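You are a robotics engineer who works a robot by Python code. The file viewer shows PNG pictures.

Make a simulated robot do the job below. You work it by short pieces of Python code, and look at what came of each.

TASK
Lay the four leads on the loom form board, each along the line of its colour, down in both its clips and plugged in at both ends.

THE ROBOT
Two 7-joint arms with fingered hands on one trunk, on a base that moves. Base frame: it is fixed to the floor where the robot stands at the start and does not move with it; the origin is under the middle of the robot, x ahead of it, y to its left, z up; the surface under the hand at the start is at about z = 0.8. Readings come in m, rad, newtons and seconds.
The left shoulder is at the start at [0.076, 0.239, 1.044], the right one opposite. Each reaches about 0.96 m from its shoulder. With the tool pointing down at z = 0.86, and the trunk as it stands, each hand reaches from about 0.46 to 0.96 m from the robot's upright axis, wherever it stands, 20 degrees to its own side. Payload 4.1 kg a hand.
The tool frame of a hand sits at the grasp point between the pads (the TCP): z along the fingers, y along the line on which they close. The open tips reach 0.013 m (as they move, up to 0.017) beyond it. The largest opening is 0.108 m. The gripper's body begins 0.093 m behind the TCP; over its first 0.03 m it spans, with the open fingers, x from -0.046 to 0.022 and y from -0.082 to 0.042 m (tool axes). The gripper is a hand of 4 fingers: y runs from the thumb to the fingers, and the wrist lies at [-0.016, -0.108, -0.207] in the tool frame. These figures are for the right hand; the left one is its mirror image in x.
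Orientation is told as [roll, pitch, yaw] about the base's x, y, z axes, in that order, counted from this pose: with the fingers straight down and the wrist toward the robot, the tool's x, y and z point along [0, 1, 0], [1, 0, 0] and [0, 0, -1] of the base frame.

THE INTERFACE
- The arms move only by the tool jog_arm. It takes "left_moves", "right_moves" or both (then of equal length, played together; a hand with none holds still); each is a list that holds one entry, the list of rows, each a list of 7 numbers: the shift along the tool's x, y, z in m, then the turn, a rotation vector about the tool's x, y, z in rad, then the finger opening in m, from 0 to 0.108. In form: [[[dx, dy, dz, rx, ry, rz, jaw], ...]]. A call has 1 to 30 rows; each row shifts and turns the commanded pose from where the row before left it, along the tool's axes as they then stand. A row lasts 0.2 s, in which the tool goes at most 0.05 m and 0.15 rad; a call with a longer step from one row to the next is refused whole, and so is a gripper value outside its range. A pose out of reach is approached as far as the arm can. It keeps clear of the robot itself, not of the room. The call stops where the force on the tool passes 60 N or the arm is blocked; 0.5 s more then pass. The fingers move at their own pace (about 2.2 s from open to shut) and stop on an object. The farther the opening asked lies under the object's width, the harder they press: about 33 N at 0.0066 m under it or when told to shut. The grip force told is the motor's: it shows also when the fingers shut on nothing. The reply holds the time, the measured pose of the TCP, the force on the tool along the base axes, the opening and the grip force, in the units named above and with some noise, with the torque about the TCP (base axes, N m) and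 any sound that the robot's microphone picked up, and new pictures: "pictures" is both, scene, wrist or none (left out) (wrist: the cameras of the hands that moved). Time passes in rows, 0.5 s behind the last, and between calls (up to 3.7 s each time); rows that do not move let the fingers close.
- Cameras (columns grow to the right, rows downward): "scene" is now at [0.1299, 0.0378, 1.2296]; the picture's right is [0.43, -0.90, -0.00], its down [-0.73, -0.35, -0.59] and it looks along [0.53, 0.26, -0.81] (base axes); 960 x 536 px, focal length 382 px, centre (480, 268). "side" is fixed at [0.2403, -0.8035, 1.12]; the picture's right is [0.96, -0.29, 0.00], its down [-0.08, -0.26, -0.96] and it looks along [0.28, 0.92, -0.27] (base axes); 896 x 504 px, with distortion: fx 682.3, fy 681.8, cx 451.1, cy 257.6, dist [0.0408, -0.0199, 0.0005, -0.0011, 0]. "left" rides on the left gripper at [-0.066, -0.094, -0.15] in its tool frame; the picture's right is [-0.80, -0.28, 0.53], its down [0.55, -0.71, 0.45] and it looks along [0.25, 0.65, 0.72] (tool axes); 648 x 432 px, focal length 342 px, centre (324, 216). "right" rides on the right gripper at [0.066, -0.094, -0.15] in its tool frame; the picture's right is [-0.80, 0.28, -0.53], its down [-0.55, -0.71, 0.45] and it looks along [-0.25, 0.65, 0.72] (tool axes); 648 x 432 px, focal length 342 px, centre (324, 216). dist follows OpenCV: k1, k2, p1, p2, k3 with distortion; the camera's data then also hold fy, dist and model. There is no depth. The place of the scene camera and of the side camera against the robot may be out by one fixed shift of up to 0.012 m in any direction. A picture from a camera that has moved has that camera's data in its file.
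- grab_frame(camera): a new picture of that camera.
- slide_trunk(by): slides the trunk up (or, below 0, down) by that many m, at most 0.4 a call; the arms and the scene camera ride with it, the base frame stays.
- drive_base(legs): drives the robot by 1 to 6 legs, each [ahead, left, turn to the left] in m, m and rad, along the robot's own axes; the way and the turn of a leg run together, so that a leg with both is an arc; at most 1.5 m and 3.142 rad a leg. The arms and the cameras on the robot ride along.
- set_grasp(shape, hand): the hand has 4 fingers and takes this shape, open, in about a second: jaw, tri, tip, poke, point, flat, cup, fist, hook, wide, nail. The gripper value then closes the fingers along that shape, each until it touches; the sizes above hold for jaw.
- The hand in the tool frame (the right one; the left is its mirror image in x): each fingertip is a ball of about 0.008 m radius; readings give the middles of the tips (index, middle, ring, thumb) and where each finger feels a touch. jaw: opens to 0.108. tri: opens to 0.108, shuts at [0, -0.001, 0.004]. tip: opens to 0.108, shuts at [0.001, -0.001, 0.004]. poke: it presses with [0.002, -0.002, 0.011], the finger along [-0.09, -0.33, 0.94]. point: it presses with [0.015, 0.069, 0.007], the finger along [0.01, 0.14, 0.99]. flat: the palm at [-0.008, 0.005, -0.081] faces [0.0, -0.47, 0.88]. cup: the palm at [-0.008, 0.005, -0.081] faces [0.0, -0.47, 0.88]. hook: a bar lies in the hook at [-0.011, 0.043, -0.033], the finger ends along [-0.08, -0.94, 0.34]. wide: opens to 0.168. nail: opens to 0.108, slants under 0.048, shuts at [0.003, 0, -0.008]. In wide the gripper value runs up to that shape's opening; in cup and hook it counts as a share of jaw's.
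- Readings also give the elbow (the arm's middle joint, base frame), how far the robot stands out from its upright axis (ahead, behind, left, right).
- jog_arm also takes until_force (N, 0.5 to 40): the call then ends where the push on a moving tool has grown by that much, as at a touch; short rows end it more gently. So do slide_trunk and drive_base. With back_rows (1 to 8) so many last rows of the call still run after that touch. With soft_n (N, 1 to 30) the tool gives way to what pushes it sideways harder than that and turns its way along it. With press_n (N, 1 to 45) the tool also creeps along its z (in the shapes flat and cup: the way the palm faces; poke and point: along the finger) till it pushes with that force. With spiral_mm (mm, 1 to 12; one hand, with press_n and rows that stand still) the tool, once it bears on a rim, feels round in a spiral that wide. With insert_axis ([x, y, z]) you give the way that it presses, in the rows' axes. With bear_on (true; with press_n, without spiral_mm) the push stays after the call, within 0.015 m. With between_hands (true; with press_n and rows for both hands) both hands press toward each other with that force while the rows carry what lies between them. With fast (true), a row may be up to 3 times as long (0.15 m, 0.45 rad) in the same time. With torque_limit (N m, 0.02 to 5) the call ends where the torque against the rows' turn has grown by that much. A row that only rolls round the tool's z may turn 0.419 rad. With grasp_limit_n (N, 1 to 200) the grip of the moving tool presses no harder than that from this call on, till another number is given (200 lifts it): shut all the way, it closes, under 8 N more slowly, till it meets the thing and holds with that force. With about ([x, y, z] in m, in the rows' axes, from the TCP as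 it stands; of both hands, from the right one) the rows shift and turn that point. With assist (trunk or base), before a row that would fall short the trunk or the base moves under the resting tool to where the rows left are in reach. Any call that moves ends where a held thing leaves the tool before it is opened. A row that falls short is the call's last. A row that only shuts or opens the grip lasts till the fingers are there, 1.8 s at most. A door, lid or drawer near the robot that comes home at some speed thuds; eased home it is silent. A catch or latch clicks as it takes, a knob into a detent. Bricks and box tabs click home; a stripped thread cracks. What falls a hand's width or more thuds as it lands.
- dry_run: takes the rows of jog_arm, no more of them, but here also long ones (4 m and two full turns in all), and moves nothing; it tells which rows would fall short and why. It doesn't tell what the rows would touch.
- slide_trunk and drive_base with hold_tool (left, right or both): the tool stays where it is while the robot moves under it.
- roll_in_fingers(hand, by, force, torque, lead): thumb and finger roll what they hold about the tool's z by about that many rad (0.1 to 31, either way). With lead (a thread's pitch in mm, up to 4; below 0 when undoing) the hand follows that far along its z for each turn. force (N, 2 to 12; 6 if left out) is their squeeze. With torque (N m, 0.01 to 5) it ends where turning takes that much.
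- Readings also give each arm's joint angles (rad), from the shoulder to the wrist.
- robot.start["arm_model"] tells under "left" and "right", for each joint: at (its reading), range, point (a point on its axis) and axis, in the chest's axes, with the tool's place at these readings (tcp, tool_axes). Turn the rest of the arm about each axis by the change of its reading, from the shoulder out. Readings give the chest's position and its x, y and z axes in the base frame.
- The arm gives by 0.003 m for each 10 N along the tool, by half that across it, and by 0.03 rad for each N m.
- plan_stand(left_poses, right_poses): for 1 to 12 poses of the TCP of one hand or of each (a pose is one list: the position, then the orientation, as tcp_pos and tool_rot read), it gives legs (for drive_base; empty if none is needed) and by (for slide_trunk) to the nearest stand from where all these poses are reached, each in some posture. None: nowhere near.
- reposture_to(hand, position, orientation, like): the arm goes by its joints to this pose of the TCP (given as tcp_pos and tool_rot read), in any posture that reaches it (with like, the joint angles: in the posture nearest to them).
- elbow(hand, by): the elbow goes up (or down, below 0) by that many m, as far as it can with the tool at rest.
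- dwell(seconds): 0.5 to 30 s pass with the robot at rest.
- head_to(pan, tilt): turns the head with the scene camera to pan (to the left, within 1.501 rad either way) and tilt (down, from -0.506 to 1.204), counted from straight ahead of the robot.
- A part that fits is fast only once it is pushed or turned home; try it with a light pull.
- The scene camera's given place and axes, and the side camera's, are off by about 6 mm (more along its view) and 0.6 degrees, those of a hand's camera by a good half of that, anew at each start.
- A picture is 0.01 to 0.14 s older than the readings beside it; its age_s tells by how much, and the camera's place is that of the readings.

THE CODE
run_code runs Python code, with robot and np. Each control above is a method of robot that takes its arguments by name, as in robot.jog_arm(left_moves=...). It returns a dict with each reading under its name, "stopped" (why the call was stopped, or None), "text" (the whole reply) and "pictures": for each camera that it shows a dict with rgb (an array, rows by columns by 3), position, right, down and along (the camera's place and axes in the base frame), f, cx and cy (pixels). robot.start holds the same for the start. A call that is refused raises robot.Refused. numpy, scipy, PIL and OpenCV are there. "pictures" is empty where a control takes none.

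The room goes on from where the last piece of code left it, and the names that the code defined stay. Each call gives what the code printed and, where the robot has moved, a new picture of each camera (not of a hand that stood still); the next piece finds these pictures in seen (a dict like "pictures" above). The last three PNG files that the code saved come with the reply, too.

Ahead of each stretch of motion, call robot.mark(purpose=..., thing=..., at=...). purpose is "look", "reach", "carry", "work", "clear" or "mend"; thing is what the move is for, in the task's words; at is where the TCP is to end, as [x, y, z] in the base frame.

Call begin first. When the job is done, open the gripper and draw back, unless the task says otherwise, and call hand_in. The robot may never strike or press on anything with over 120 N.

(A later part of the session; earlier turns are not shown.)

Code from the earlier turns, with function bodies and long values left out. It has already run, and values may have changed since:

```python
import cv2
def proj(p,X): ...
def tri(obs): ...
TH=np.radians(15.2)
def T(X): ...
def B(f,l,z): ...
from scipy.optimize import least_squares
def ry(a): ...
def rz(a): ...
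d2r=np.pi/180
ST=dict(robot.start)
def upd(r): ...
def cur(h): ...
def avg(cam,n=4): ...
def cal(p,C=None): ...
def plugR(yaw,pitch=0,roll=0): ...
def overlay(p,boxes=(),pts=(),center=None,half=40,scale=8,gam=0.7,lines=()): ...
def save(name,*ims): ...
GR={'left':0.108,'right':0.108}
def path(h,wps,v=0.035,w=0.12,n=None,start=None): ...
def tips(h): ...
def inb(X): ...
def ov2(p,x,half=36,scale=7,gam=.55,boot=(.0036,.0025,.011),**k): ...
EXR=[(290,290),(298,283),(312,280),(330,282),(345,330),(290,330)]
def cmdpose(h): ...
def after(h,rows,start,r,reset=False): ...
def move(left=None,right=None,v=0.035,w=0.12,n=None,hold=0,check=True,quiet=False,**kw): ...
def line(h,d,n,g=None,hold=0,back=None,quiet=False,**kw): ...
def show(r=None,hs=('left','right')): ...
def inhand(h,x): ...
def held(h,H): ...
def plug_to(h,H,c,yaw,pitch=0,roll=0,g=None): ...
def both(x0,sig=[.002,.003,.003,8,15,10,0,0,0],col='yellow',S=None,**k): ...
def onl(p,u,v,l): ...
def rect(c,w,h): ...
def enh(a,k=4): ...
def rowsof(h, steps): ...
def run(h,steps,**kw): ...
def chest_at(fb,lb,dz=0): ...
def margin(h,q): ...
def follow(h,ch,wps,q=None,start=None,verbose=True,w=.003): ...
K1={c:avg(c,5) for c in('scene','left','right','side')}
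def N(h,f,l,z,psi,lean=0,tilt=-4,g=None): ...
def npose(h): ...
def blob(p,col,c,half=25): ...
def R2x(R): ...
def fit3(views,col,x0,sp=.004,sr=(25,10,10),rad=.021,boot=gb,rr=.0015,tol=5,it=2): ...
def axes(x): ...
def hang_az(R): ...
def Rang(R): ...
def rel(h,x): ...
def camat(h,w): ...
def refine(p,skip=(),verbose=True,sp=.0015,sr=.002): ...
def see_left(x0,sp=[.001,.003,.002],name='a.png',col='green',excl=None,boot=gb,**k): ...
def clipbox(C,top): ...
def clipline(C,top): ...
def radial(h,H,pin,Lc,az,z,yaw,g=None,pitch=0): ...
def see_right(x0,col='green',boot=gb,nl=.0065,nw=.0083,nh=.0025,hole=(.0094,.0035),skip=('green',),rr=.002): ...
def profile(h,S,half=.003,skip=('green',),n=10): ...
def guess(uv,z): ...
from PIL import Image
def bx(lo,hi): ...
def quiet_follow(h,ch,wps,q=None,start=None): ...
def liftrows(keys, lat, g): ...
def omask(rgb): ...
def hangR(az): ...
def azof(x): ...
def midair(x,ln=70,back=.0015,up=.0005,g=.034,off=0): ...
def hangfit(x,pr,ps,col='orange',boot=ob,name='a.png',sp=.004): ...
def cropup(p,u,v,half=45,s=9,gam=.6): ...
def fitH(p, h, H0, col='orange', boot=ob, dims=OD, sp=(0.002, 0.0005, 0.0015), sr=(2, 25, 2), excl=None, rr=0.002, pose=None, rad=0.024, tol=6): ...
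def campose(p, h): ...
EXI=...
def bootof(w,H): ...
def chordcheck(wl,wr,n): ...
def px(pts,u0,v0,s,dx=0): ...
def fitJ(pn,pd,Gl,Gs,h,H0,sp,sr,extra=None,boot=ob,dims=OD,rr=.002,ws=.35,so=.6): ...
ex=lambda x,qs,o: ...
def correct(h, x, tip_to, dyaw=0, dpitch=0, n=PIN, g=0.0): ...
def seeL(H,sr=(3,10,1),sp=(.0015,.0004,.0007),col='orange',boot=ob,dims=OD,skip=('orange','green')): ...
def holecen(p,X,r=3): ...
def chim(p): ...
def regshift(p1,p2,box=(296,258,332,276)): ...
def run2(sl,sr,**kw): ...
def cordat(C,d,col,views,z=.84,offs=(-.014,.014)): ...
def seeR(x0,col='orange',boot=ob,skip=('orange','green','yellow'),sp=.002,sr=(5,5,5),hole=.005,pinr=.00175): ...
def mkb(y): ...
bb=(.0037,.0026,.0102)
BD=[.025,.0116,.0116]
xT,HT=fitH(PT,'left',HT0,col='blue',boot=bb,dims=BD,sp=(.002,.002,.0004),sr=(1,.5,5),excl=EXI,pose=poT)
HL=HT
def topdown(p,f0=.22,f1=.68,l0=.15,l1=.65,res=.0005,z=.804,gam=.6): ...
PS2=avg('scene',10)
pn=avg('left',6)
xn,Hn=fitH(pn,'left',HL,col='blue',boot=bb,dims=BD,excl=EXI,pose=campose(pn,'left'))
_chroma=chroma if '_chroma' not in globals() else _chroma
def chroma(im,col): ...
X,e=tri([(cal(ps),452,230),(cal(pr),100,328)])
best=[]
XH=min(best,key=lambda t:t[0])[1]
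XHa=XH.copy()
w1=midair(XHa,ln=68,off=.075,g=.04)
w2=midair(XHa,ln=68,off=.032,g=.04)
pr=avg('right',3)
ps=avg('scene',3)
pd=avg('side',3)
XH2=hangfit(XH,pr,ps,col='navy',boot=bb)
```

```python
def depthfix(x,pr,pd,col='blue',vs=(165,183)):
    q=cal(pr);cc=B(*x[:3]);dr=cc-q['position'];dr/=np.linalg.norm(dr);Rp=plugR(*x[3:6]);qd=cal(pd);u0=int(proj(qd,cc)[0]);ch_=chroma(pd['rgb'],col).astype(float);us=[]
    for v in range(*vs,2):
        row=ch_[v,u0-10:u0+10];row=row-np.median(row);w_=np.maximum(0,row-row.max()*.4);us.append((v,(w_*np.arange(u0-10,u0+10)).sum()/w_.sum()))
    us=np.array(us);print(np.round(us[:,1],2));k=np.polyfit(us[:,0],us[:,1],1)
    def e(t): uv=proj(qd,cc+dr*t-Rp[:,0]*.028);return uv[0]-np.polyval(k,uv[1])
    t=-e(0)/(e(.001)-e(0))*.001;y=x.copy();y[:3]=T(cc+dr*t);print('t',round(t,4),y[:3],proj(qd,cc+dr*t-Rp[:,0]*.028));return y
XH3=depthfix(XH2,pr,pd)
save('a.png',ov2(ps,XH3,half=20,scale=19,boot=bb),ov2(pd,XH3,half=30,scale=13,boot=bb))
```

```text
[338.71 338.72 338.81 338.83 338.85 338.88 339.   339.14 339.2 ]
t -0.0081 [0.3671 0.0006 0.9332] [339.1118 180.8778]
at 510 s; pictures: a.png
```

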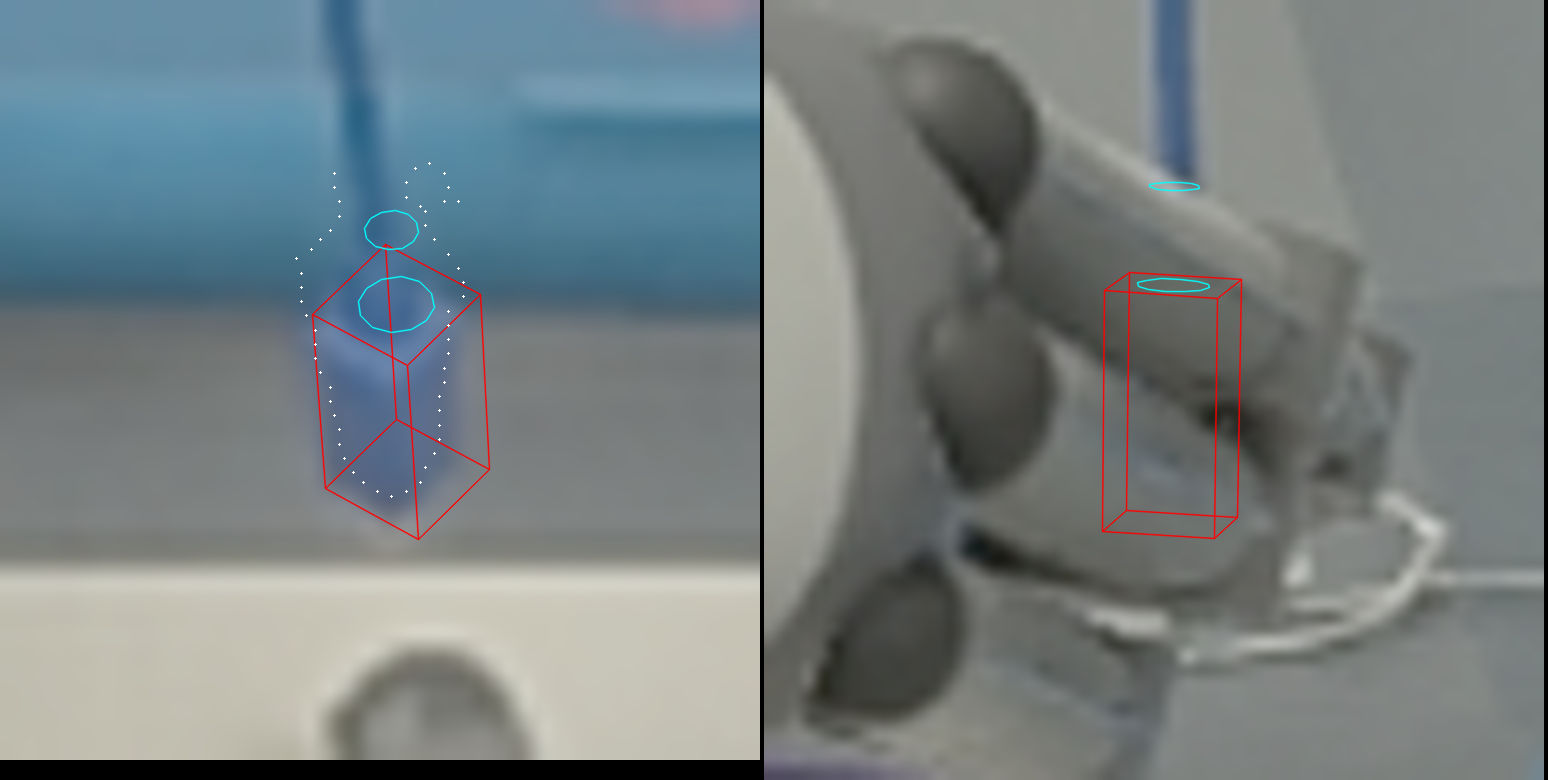

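```python
x=XH3.copy();x[1]+=.0006;w=midair(x,ln=66,g=.026,up=.0015)
r=move(right=[w],v=.012,w=.05,hold=1)
pr=avg('right',3);ps=avg('scene',3);pd=avg('side',3);pr['excl']=EXR
x4,sd,c=fit3([pr],'navy',x,sp=.002,sr=(6,3,3),tol=6,it=3,boot=bb,rr=.002);print(x4[:3],axes(x4),azof(x4));XH4=depthfix(x4,pr,pd);rel('right',XH4)
tp=tips('right');save('a.png',ov2(pr,XH4,half=50,scale=8,boot=bb,pts=[tp[0],tp[3]]),ov2(ps,XH4,half=20,scale=19,boot=bb,pts=[tp[0],tp[3]]))
```

```text
{'left_touch': [[-0.0025, 0.0059, -0.0079], None, None, [-0.002, -0.0063, -0.0075]]}
right G [ 0.3656 -0.0007  0.9347] [-35.3  66.   -0. ] F [-0.  -0.5  0.1] w 0.0275 gf 0.1 q [ 0.14  0.14 -0.84  1.72 -0.8  -0.82  2.35] elb [-0.08 -0.32  0.94]
[0.3678 0.0036 0.932 ] ('nose', array([-0.04,  0.03, -1.  ]), 'up', array([-0.55, -0.83, -0.01])) 236.48049408039446
[339.01 339.35 340.17 337.96 338.97 342.23 343.56 344.69 344.97]
t 0.0171 [0.3811 0.0062 0.9216] [347.4959 187.9832]
plug centre from the tips (nose, side, up) mm [ 11.7  10.3 -14.6] tip line in plug axes [-0.11  0.99  0.05]
at 516 s; pictures: scene, right, side, a.png
```

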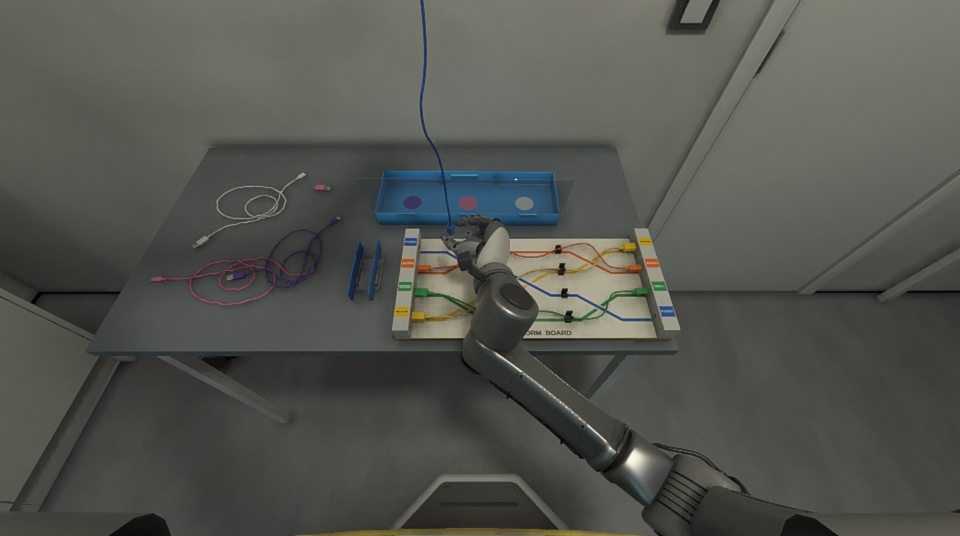

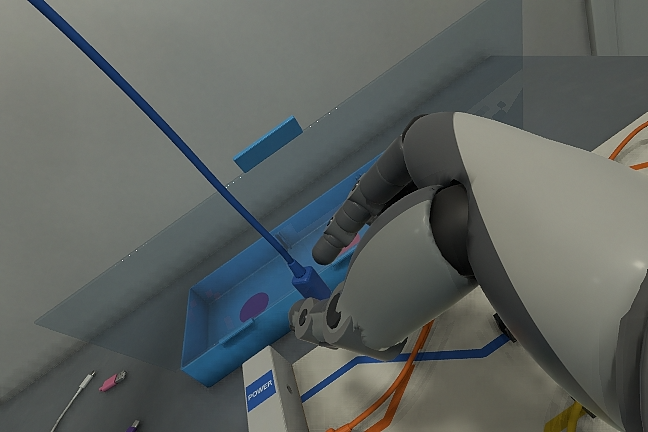

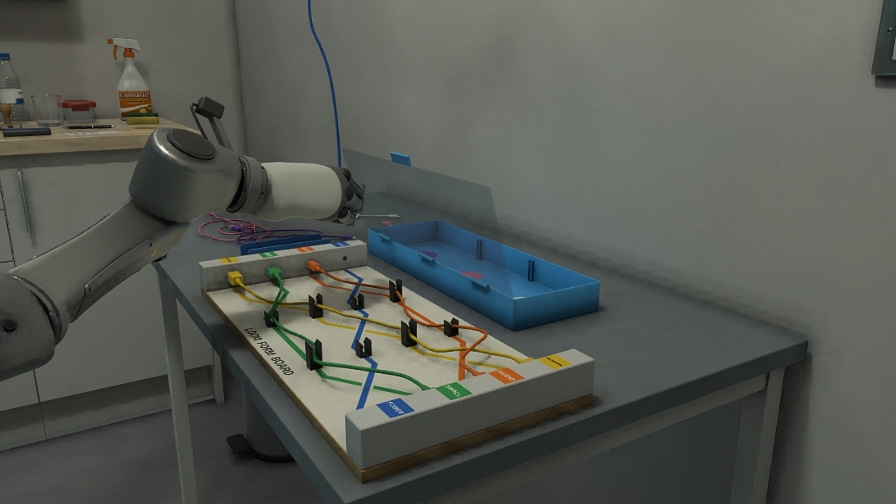

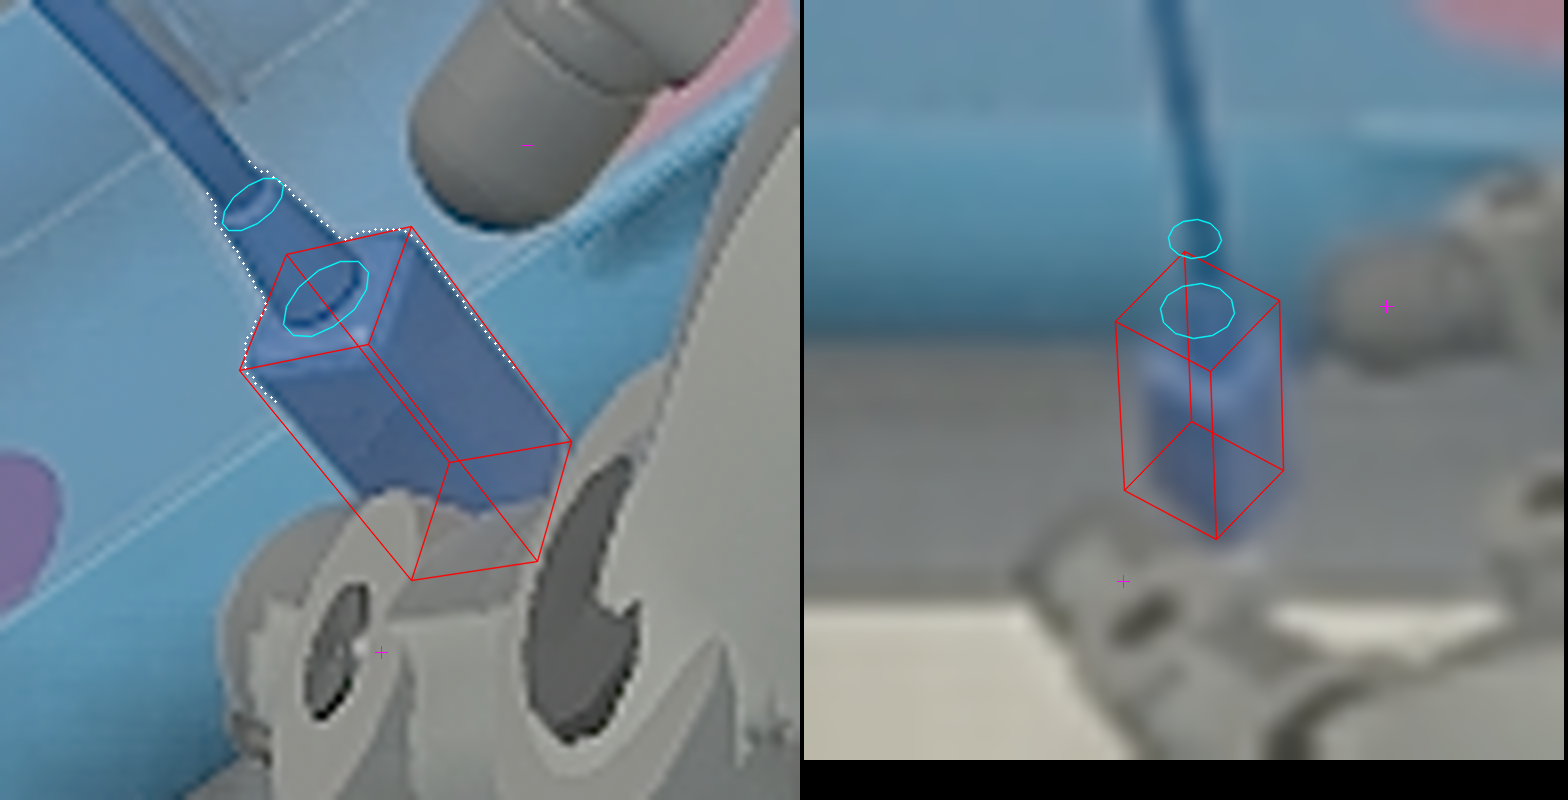

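```python
st=cmdpose('right');w=(st[0]+B(.0012,.0018,-.0008),st[1],.022)
rows=path('right',[w],n=2,start=st)+[[0.]*6+[0.]]*3
r=upd(robot.jog_arm(right_moves=[rows],grasp_limit_n=6));GR['right']=0.;after('right',rows,st,r);show(r,('right',));print(ST['right_fingertips'],r.get('right_touch'))
pr=avg('right',4);pr['excl']=EXR;pn=avg('left',4)
XH6,sd,c=fit3([pr],'navy',x4,sp=.002,sr=(4,3,3),tol=6,it=3,boot=bb,rr=.002);print(XH6[:3],axes(XH6),azof(XH6));rel('right',XH6);HR=inhand('right',XH6);print(HR)
best=[]
for dp in(-15,-25):
    H1=(HT[0]+[.0015*-dp/23,-.001,.0005],HT[1]@ry(dp*d2r));x1,H1=fitH(pn,'left',H1,col='blue',boot=bb,dims=BD,excl=EXI,pose=campose(pn,'left'),tol=8);print(np.degrees(np.arcsin(H1[1][2,0])),H1[0]);best.append((x1,H1))
xn,HL=best[1];rel('left',xn)
save('a.png',ov2(pr,XH6,half=50,scale=8,boot=bb),ov2(pn,xn,half=45,scale=9,gam=.6,boot=bb))
print('chord',np.linalg.norm(held('left',HL)[1]-held('right',HR)[1]))
```

```text
{'left_touch': [[-0.0034, 0.006, -0.0089], None, None, [-0.0024, -0.0061, -0.009]]}
right G [0.3668 0.0014 0.9327] [-35.3  66.   -0. ] F [ 0.3 -0.1 -0. ] w 0.0088 gf 5.7 q [ 0.15  0.13 -0.84  1.71 -0.81 -0.82  2.36] elb [-0.08 -0.31  0.94]
[[0.002, 0.0046, 0.0031], [-0.0088, -0.0042, -0.0608], [-0.0269, -0.0071, -0.0681], [0.0006, -0.0084, 0.0001]] None
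[0.3664 0.0036 0.9297] ('nose', array([-0.03,  0.06, -1.  ]), 'up', array([-0.56, -0.82, -0.03])) 235.5959223623029
plug centre from the tips (nose, side, up) mm [ 5.2  0.8 -2.9] tip line in plug axes [-0.08  0.98 -0.17]
(array([-0.0021, -0.0018,  0.0065]), array([[-0.8993, -0.0414, -0.4354],
       [-0.0834,  0.9935,  0.0778],
       [ 0.4294,  0.1063, -0.8969]]))
shift mm [ 0.4 -0.  -0. ] turn deg [-0.4 -6.9 -0.5] sd [0.3 0.4 0.8 1.9 3.1 1.9] cost 0.037
-8.902067657456586 [-0.0012  0.0014 -0.0051]
shift mm [-0.3 -0.   0. ] turn deg [-0.4  2.9 -0.3] sd [0.2 0.4 0.8 1.9 3.2 1.9] cost 0.037
-9.054888525029341 [-0.0012  0.0014 -0.0051]
plug centre from the tips (nose, side, up) mm [ 0.5  0.3 -4. ] tip line in plug axes [-0.05 -1.    0.01]
chord 0.4466158047375329
at 527 s; pictures: scene, right, side, a.png
```

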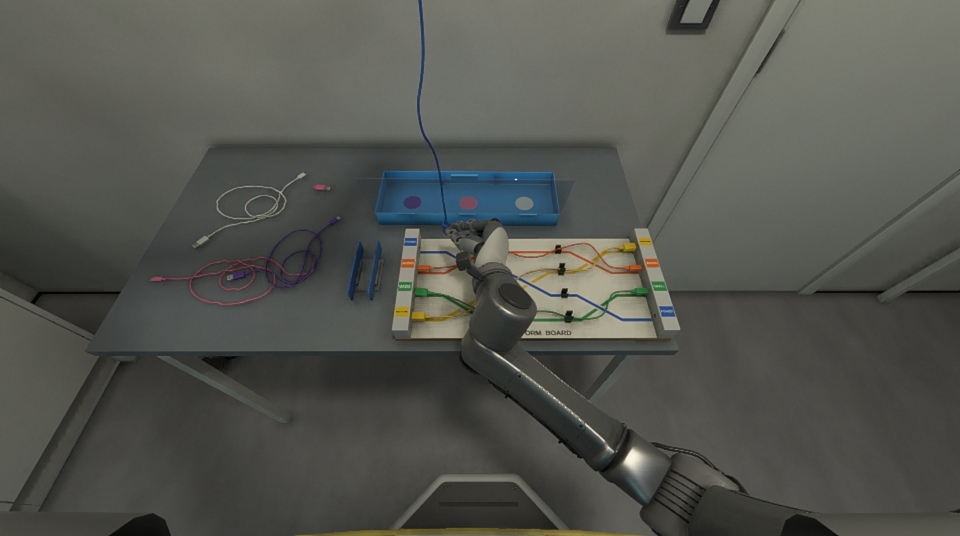

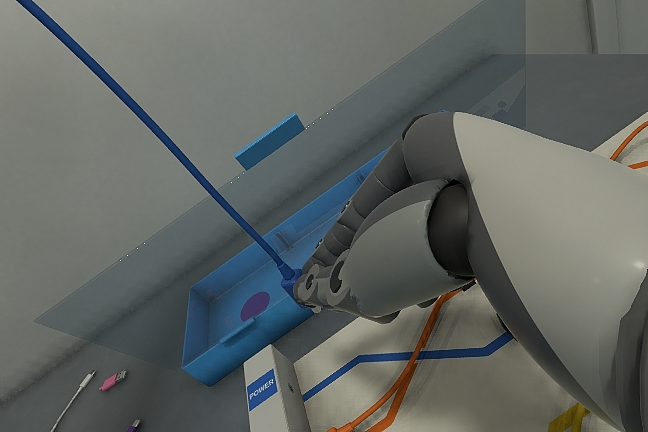

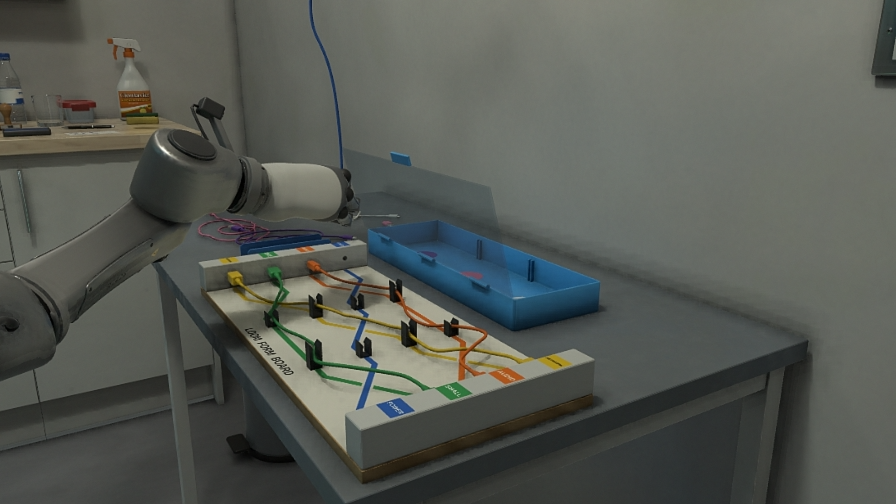

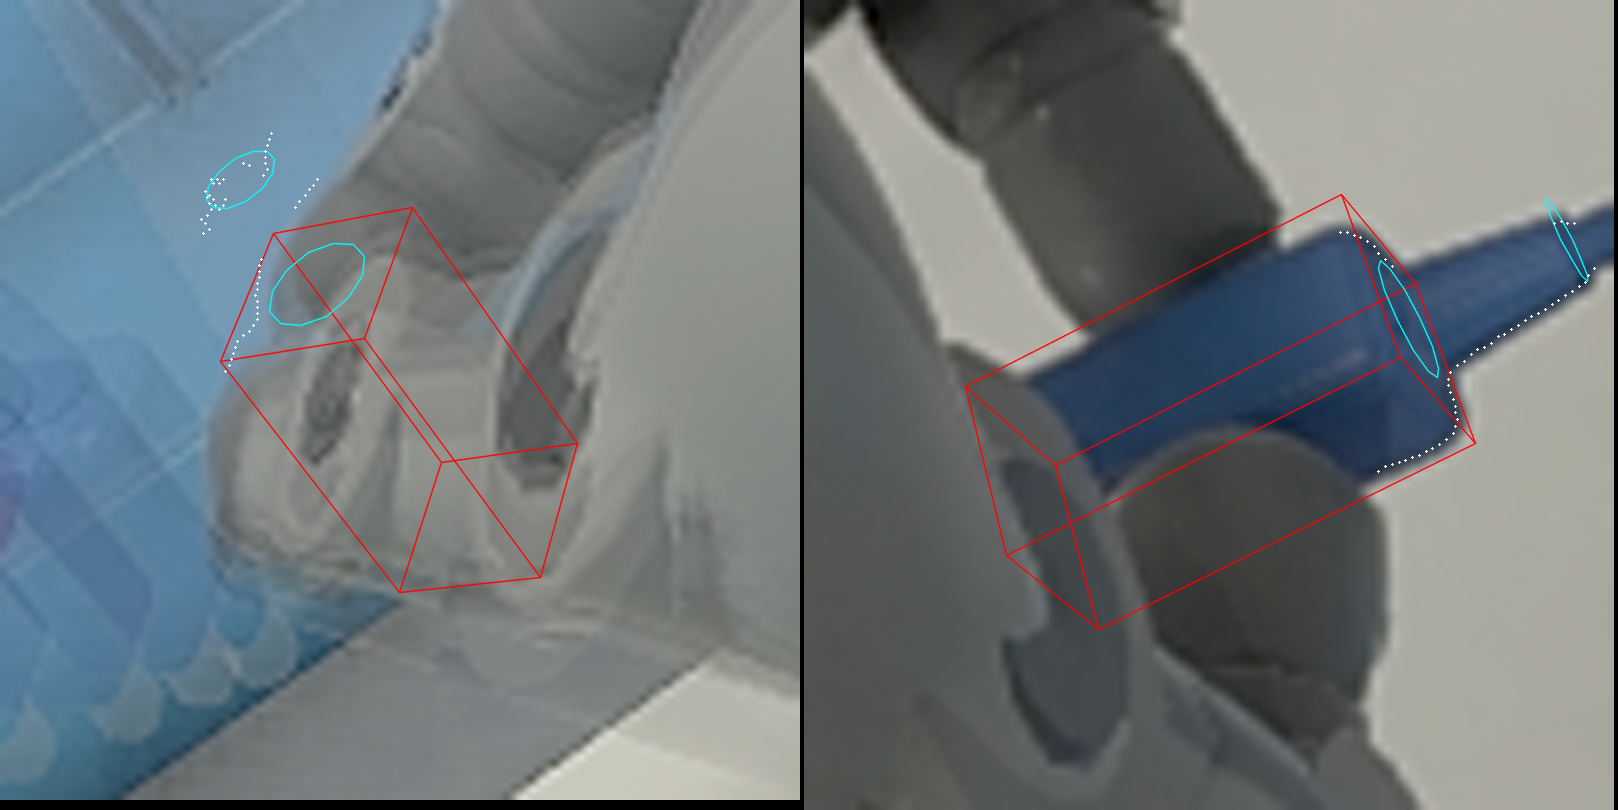

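```python
robot.mark(purpose='mend',thing='blue lead',at=list(map(float,B(.355,-.015,.933))))
r=line('right',(-.011,-.016,0),4,g=.036,hold=1)
pr=avg('right',2);ps=avg('scene',2);pd=avg('side',2)
save('a.png',overlay(pr,center=B(*x4[:3]),half=60,scale=7),overlay(ps,center=B(*x4[:3]),half=22,scale=19))
```

```text
{'left_touch': [[-0.0028, 0.0065, -0.0081], None, None, [-0.0018, -0.0057, -0.0092]]}
right G [ 0.3565 -0.0154  0.9327] [-35.3  66.   -0. ] F [0.1 0.2 0.4] w 0.033 gf 0.1 q [ 0.12  0.17 -0.84  1.75 -0.8  -0.82  2.36] elb [-0.09 -0.33  0.94]
at 530 s; pictures: scene, right, side, a.png
```

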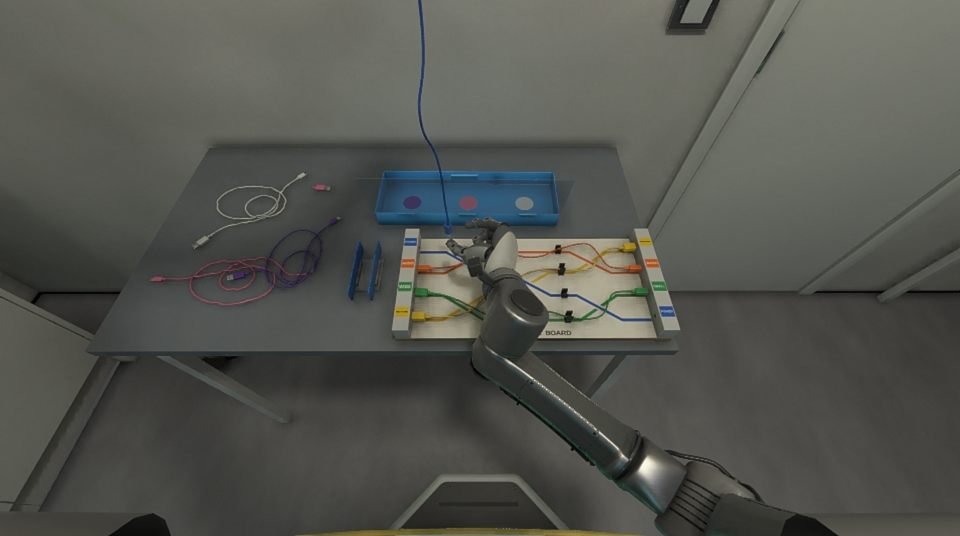

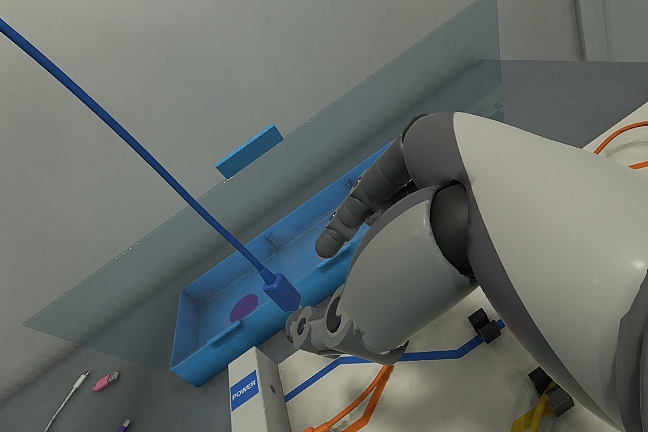

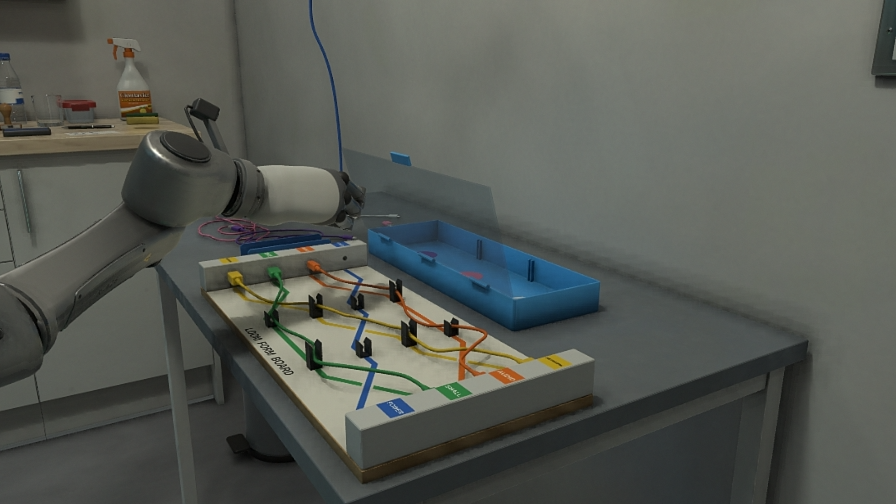

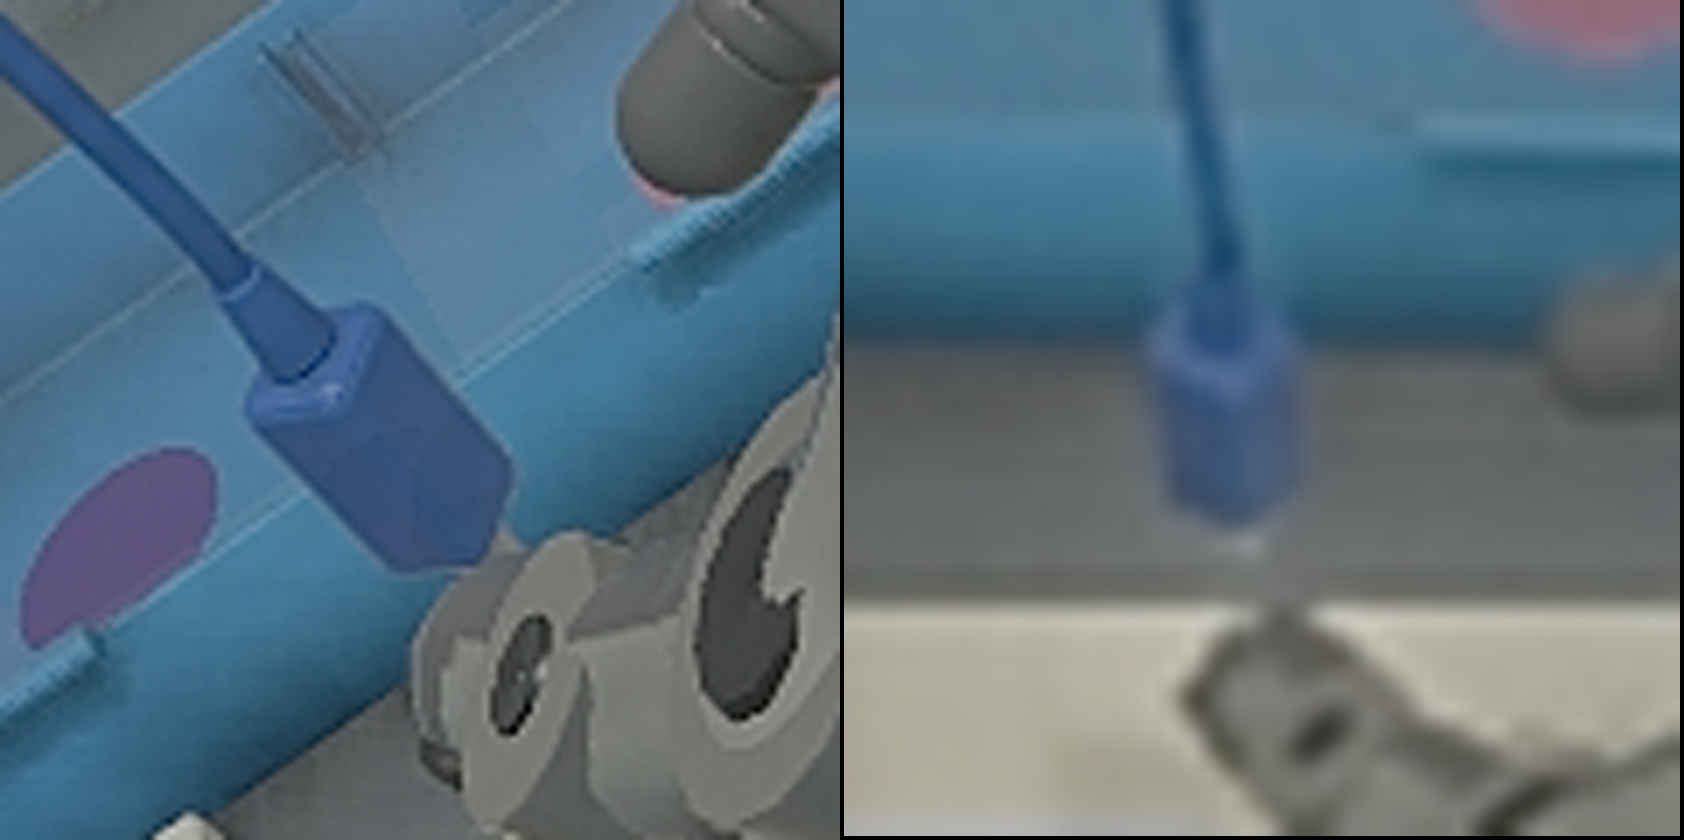

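```python
def hang3(x):
    pd=avg('side',1);ps=avg('scene',1);pr=avg('right',1);pr['excl']=EXR
    x1,sd,c=fit3([pr],'navy',x,sp=.004,sr=(6,3,3),tol=9,it=3,boot=bb,rr=.002)
    q,qs,qd=cal(pr),cal(ps),cal(pd);cc=B(*x1[:3]);uvr=proj(q,cc);n=plugR(*x1[3:6])[:,0]
    u0=int(proj(qd,cc)[0]);ch_=chroma(pd['rgb'],'blue');us=[]
    for v in range(150,165,2):
        row=ch_[v,u0-9:u0+9];row=row-np.median(row);w_=np.maximum(0,row-row.max()*.4);us.append((v,(w_*np.arange(u0-9,u0+9)).sum()/w_.sum()))
    us=np.array(us);ud=us[-3:,1].mean()+.6
    u1,v1=np.round(proj(qs,cc)).astype(int);a=chroma(ps['rgb'][v1:v1+3,u1-8:u1+9],'blue').mean(0);a=np.maximum(0,a-a.max()*.4);usc=(a*np.arange(u1-8,u1+9)).sum()/a.sum()
    f=lambda X:np.r_[(proj(q,X)-uvr)/1.5,(proj(qd,X-n*.028)[0]-ud)/.6,(proj(qs,X+n*.003)[0]-usc)/.5]
    s=least_squares(f,cc,x_scale=.001);y=x1.copy();y[:3]=T(s.x);print(x1[:3],'->',y[:3],'res',np.round(s.fun,1),'az',round(azof(y)),'cost',round(c,3),np.round(us[:,1],1));return y,pr,ps,c
x=x4.copy();x[:3]=[.370,.007,.932];y,pr,ps,c=hang3(x)
save('b.png',ov2(pr,y,half=50,scale=8,boot=bb),ov2(ps,y,half=20,scale=19,boot=bb))
assert c<.12
robot.mark(purpose='reach',thing='blue lead',at=list(map(float,midair(y)[0])))
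r=move(right=[midair(y,ln=66,g=.024,up=-.001,back=.001)],v=.012,w=.05,hold=0,check=False)
y2,pr,ps,c=hang3(y);rel('right',y2)
tp=tips('right');save('a.png',ov2(pr,y2,half=50,scale=8,boot=bb,pts=[tp[0],tp[3]]),ov2(ps,y2,half=20,scale=19,boot=bb,pts=[tp[0],tp[3]]))
if c<.12 and np.linalg.norm(y2[:3]-y[:3])<.005:
    st=cmdpose('right');w=midair(y2,ln=66,g=.02,up=-.001,back=.001);print('shift',T(w[0]-st[0]))
    rows=path('right',[w],n=2,start=st)+[[0.]*6+[0.]]*2
    r=upd(robot.jog_arm(right_moves=[rows],grasp_limit_n=6));GR['right']=0.;after('right',rows,st,r);show(r,('right',));print(ST['right_fingertips'],r.get('right_touch'))
```

```text
[0.3741 0.0085 0.9287] -> [0.3745 0.0088 0.9283] res [-0.1  0.1  0.   0.2] az 236 cost 0.071 [339.8 339.9 340.2 340.3 340.5 340.5 340.5 340.5]
{'left_touch': [[-0.0028, 0.0056, -0.0081], None, None, [-0.0018, -0.0068, -0.0085]]}
right G [0.3751 0.0099 0.9272] [-33.7  66.1   0. ] F [ 1.4  0.  -0.3] w 0.0262 gf 5.6 q [ 0.18  0.12 -0.84  1.66 -0.79 -0.79  2.36] elb [-0.07 -0.31  0.94]
[0.3748 0.0085 0.9247] -> [0.3717 0.0083 0.9272] res [-0.4  0.3  0.   0.5] az 234 cost 0.028 [338.3 338.4 338.5 338.6 338.7 338.8 338.8 338.8]
plug centre from the tips (nose, side, up) mm [-0.5 -1.1  2.6] tip line in plug axes [-0.08  1.   -0.01]
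shift [-0.0031 -0.0004 -0.0009]
{'left_touch': [[-0.0029, 0.0063, -0.0081], None, None, [-0.0022, -0.0057, -0.0088]], 'right_touch': [[0.0009, 0.004, 0.0045], None, None, [-0.0001, -0.0077, 0.0024]]}
right G [0.3723 0.0078 0.9259] [-35.6  65.8   0.1] F [-0.1 -0.  -0.2] w 0.0083 gf 5.4 q [ 0.16  0.1  -0.83  1.66 -0.83 -0.81  2.37] elb [-0.08 -0.3   0.94]
[[0.0012, 0.0104, 0.0044], [-0.0091, -0.004, -0.0579], [-0.0277, -0.008, -0.0658], [-0.0005, -0.0144, 0.0029]] [[0.0009, 0.004, 0.0045], None, None, [-0.0001, -0.0077, 0.0024]]
at 538 s; pictures: scene, right, side, b.png, a.png
```

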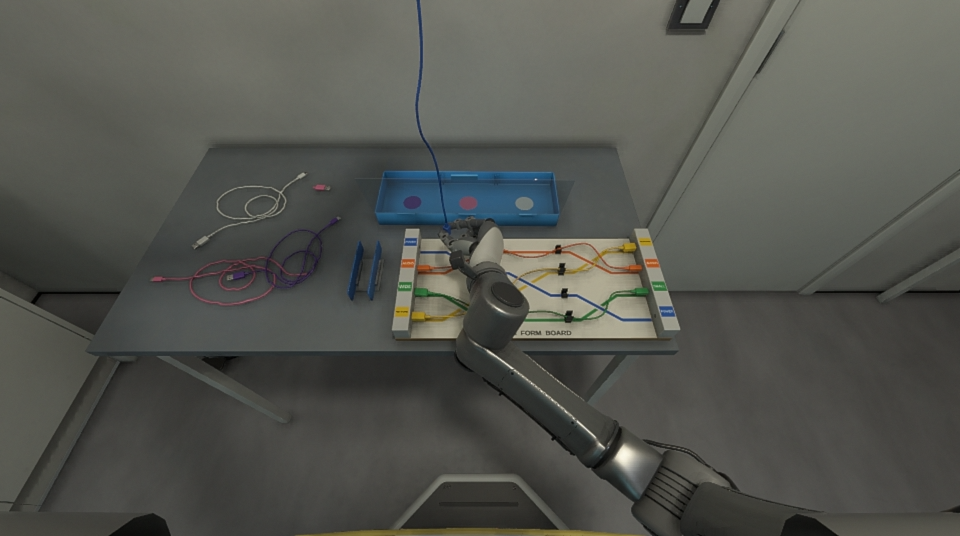

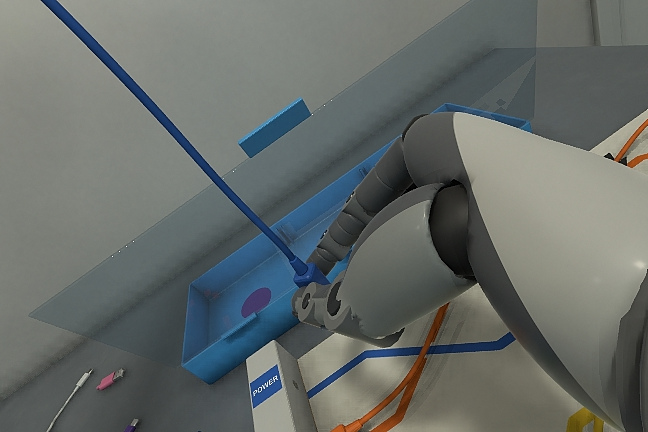

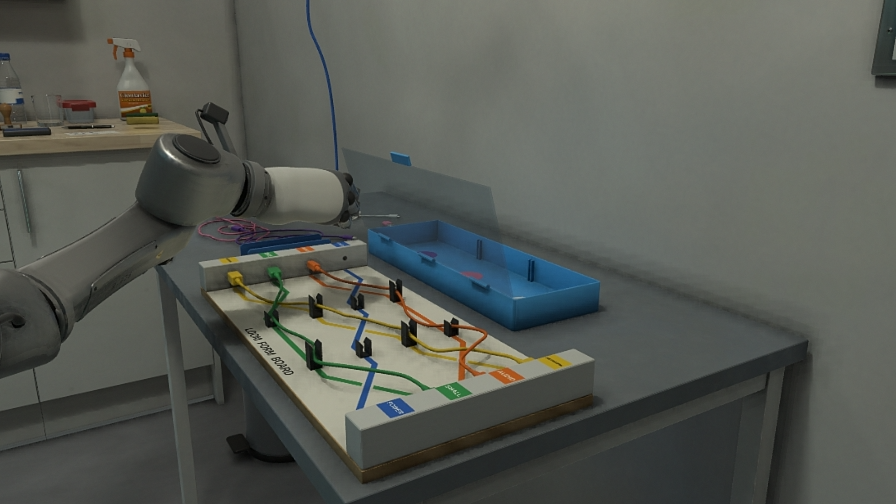

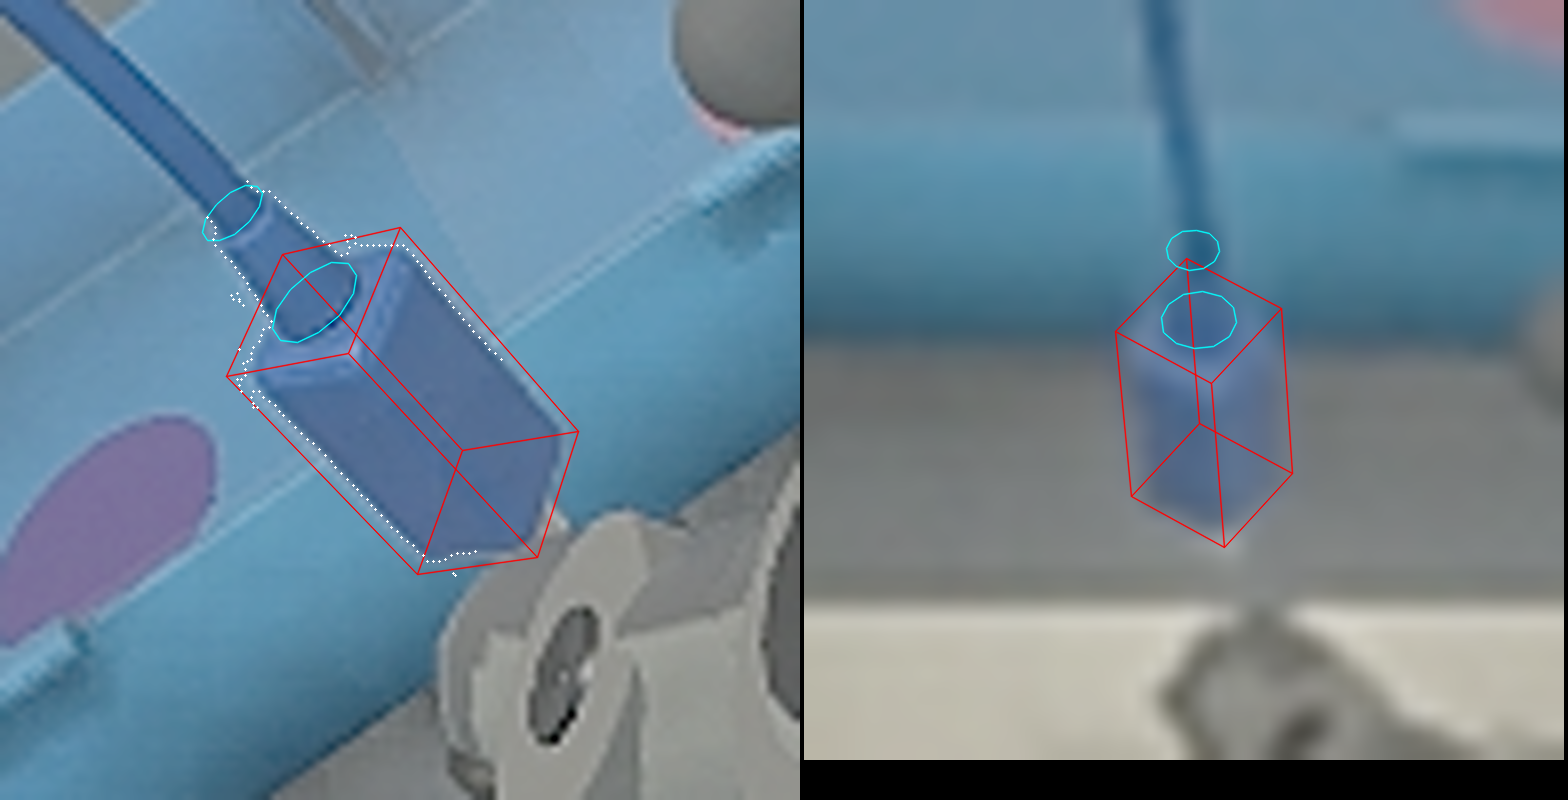

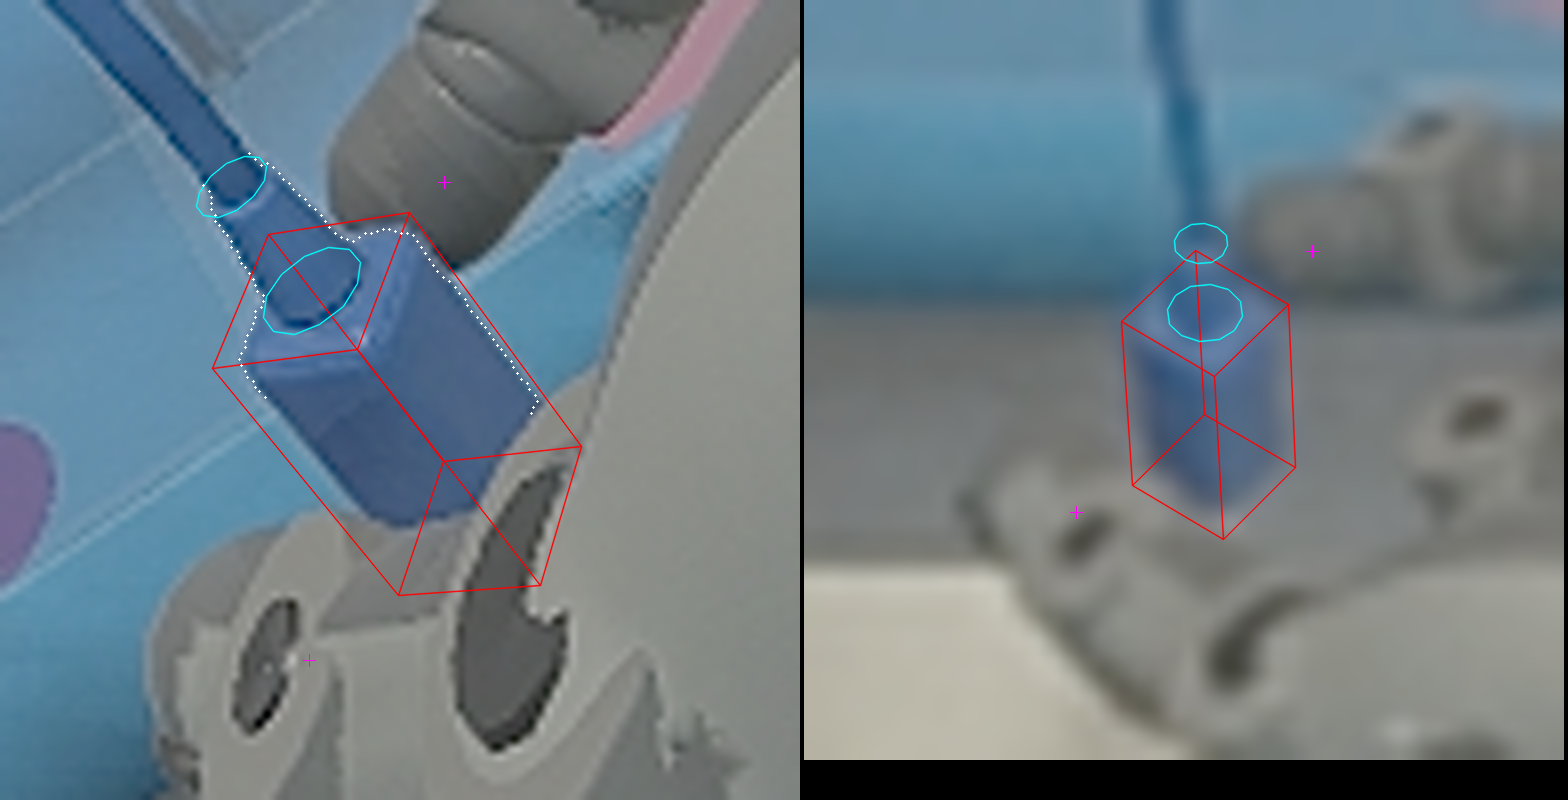

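```python
print(seen.keys())
show()
print('HL',HL, 'HT',HT)
save('a.png',seen['right']['rgb'],seen['side']['rgb'])
save('b.png',seen['scene']['rgb'])
```

```text
dict_keys(['scene', 'right', 'left', 'side'])
left G [0.3972 0.0483 1.4102] [-38.8  40.9   8. ] F [ 0.2  0.1 -1. ] w 0.008 gf 3.6 q [ 1.93  1.06 -1.35  2.22  0.99 -1.43  0.78] elb [0.14 0.38 1.52]
right G [0.3723 0.0078 0.9259] [-35.6  65.8   0.1] F [ 0.7  0.  -0.4] w 0.0083 gf 5.4 q [ 0.16  0.1  -0.83  1.66 -0.83 -0.81  2.37] elb [-0.08 -0.3   0.94]
HL (array([-0.0012,  0.0014, -0.0051]), array([[ 0.9875,  0.0025, -0.1575],
       [ 0.0068, -0.9996,  0.0268],
       [-0.1574, -0.0276, -0.9872]])) HT (array([-0.0026,  0.0023, -0.0056]), array([[ 0.9742, -0.0044,  0.2255],
       [-0.0119, -0.9994,  0.0319],
       [ 0.2252, -0.0337, -0.9737]]))
at 538 s; pictures: a.png, b.png
```

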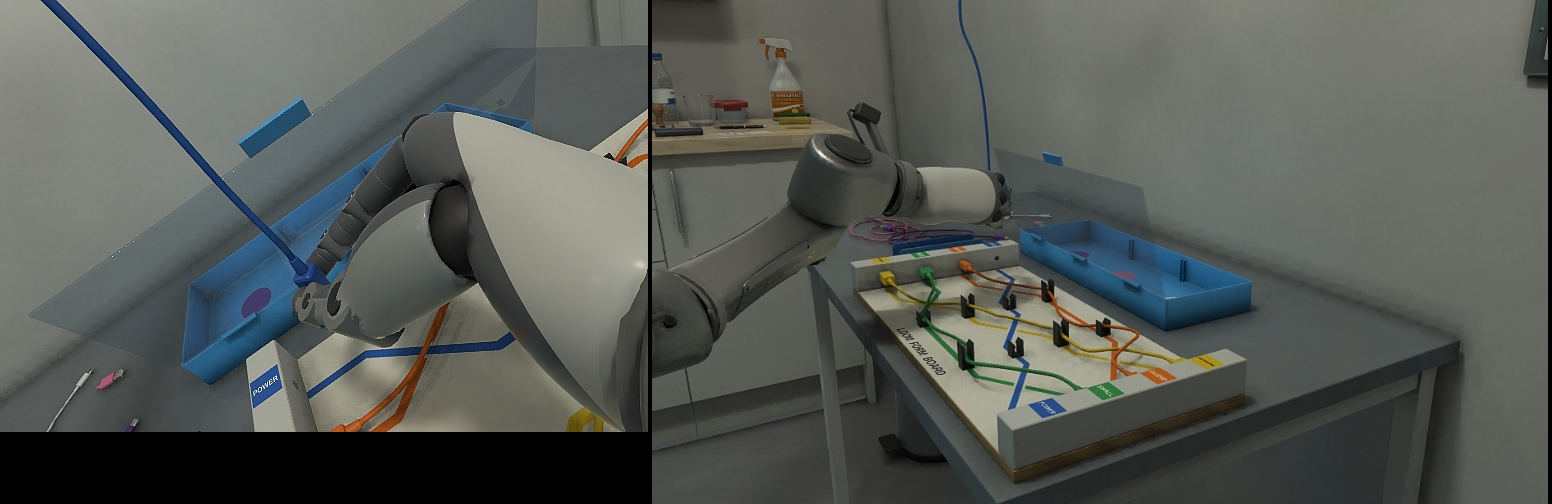

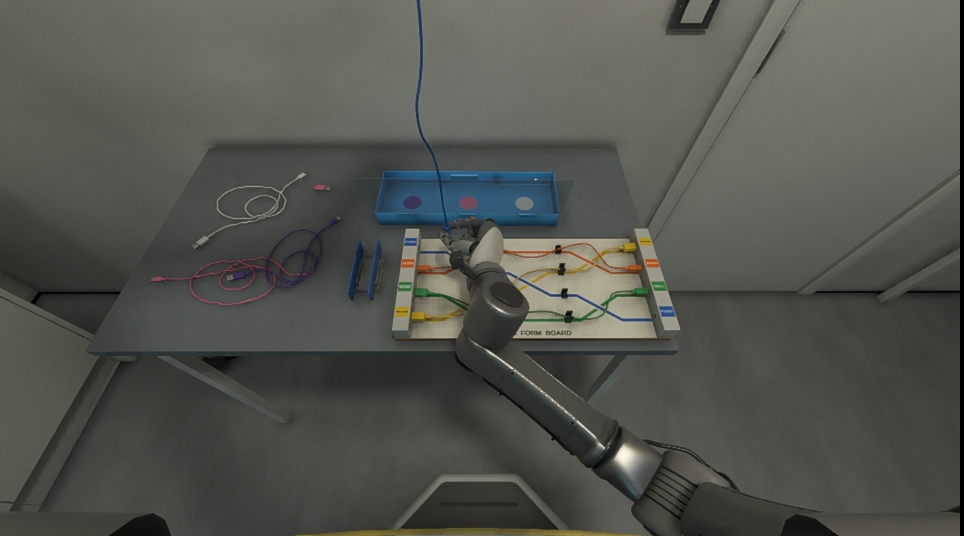

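```python
pr=avg('right',2);pr['excl']=EXR
x_,sd,c=fit3([pr],'navy',y2,sp=.002,sr=(8,8,8),boot=bb,rr=.002,tol=6,it=3)
print(np.round(x_,4),sd,c);HRn=inhand('right',x_);print(np.round(HRn[0],4));print(np.round(HRn[1],3));rel('right',x_)
pn=avg('left',2)
res=[]
for dp in (0,-15,-30):
    x1,H1=fitH(pn,'left',(HL[0],HL[1]@ry(dp*d2r)),col='blue',boot=bb,dims=BD,excl=EXI,pose=campose(pn,'left'),tol=8);res.append((x1,H1,pn['cont'].copy()))
    print(np.round(x1[:6],3),'lean',np.degrees(np.arctan2(H1[1][2,0],H1[1][0,0])),len(pn['cont']))
ims=[ov2(pr,x_,half=50,scale=7,boot=bb)]
for x1,H1,cc in res[:3]:
    pn['cont']=cc;ims.append(ov2(pn,x1,half=50,scale=4,boot=bb))
save('a.png',*ims);print(ST['time'] if 'time' in ST else '')
```

```text
[  0.3721   0.0118   0.926   51.0459 -88.0259 176.7715   0.025    0.0116   0.0116] [0.0015 0.0003 0.0011 4.0782 2.2937 2.2883] 0.04879476136742356
[ 0.0014 -0.0026  0.0066]
[[-0.897 -0.001 -0.441]
 [-0.03   0.998  0.06 ]
 [ 0.44   0.067 -0.895]]
plug centre from the tips (nose, side, up) mm [ 0.4 -0.4 -3.2] tip line in plug axes [-0.06  1.   -0.02]
shift mm [ 0.1 -0.   0.1] turn deg [-0.3 -2.7 -0.4] sd [0.2 0.4 0.8 1.9 3.1 1.9] cost 0.037
[  0.392   0.044   1.416  61.498  51.896 -15.776] lean -11.718002830181561 56
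shift mm [ 0.1  0.1 -0.5] turn deg [-0.2  7.  -0.1] sd [0.2 0.4 0.7 2.  3.  1.9] cost 0.043
[  0.392   0.044   1.416  64.601  56.872 -18.163] lean -17.00917761245656 57
shift mm [-0.   0.1 -0.5] turn deg [-0.2 21.7  0.1] sd [0.3 0.5 0.7 2.  3.  1.9] cost 0.052
[  0.392   0.044   1.416  65.093  57.116 -18.589] lean -17.32869424778918 58
at 538 s; pictures: a.png
```

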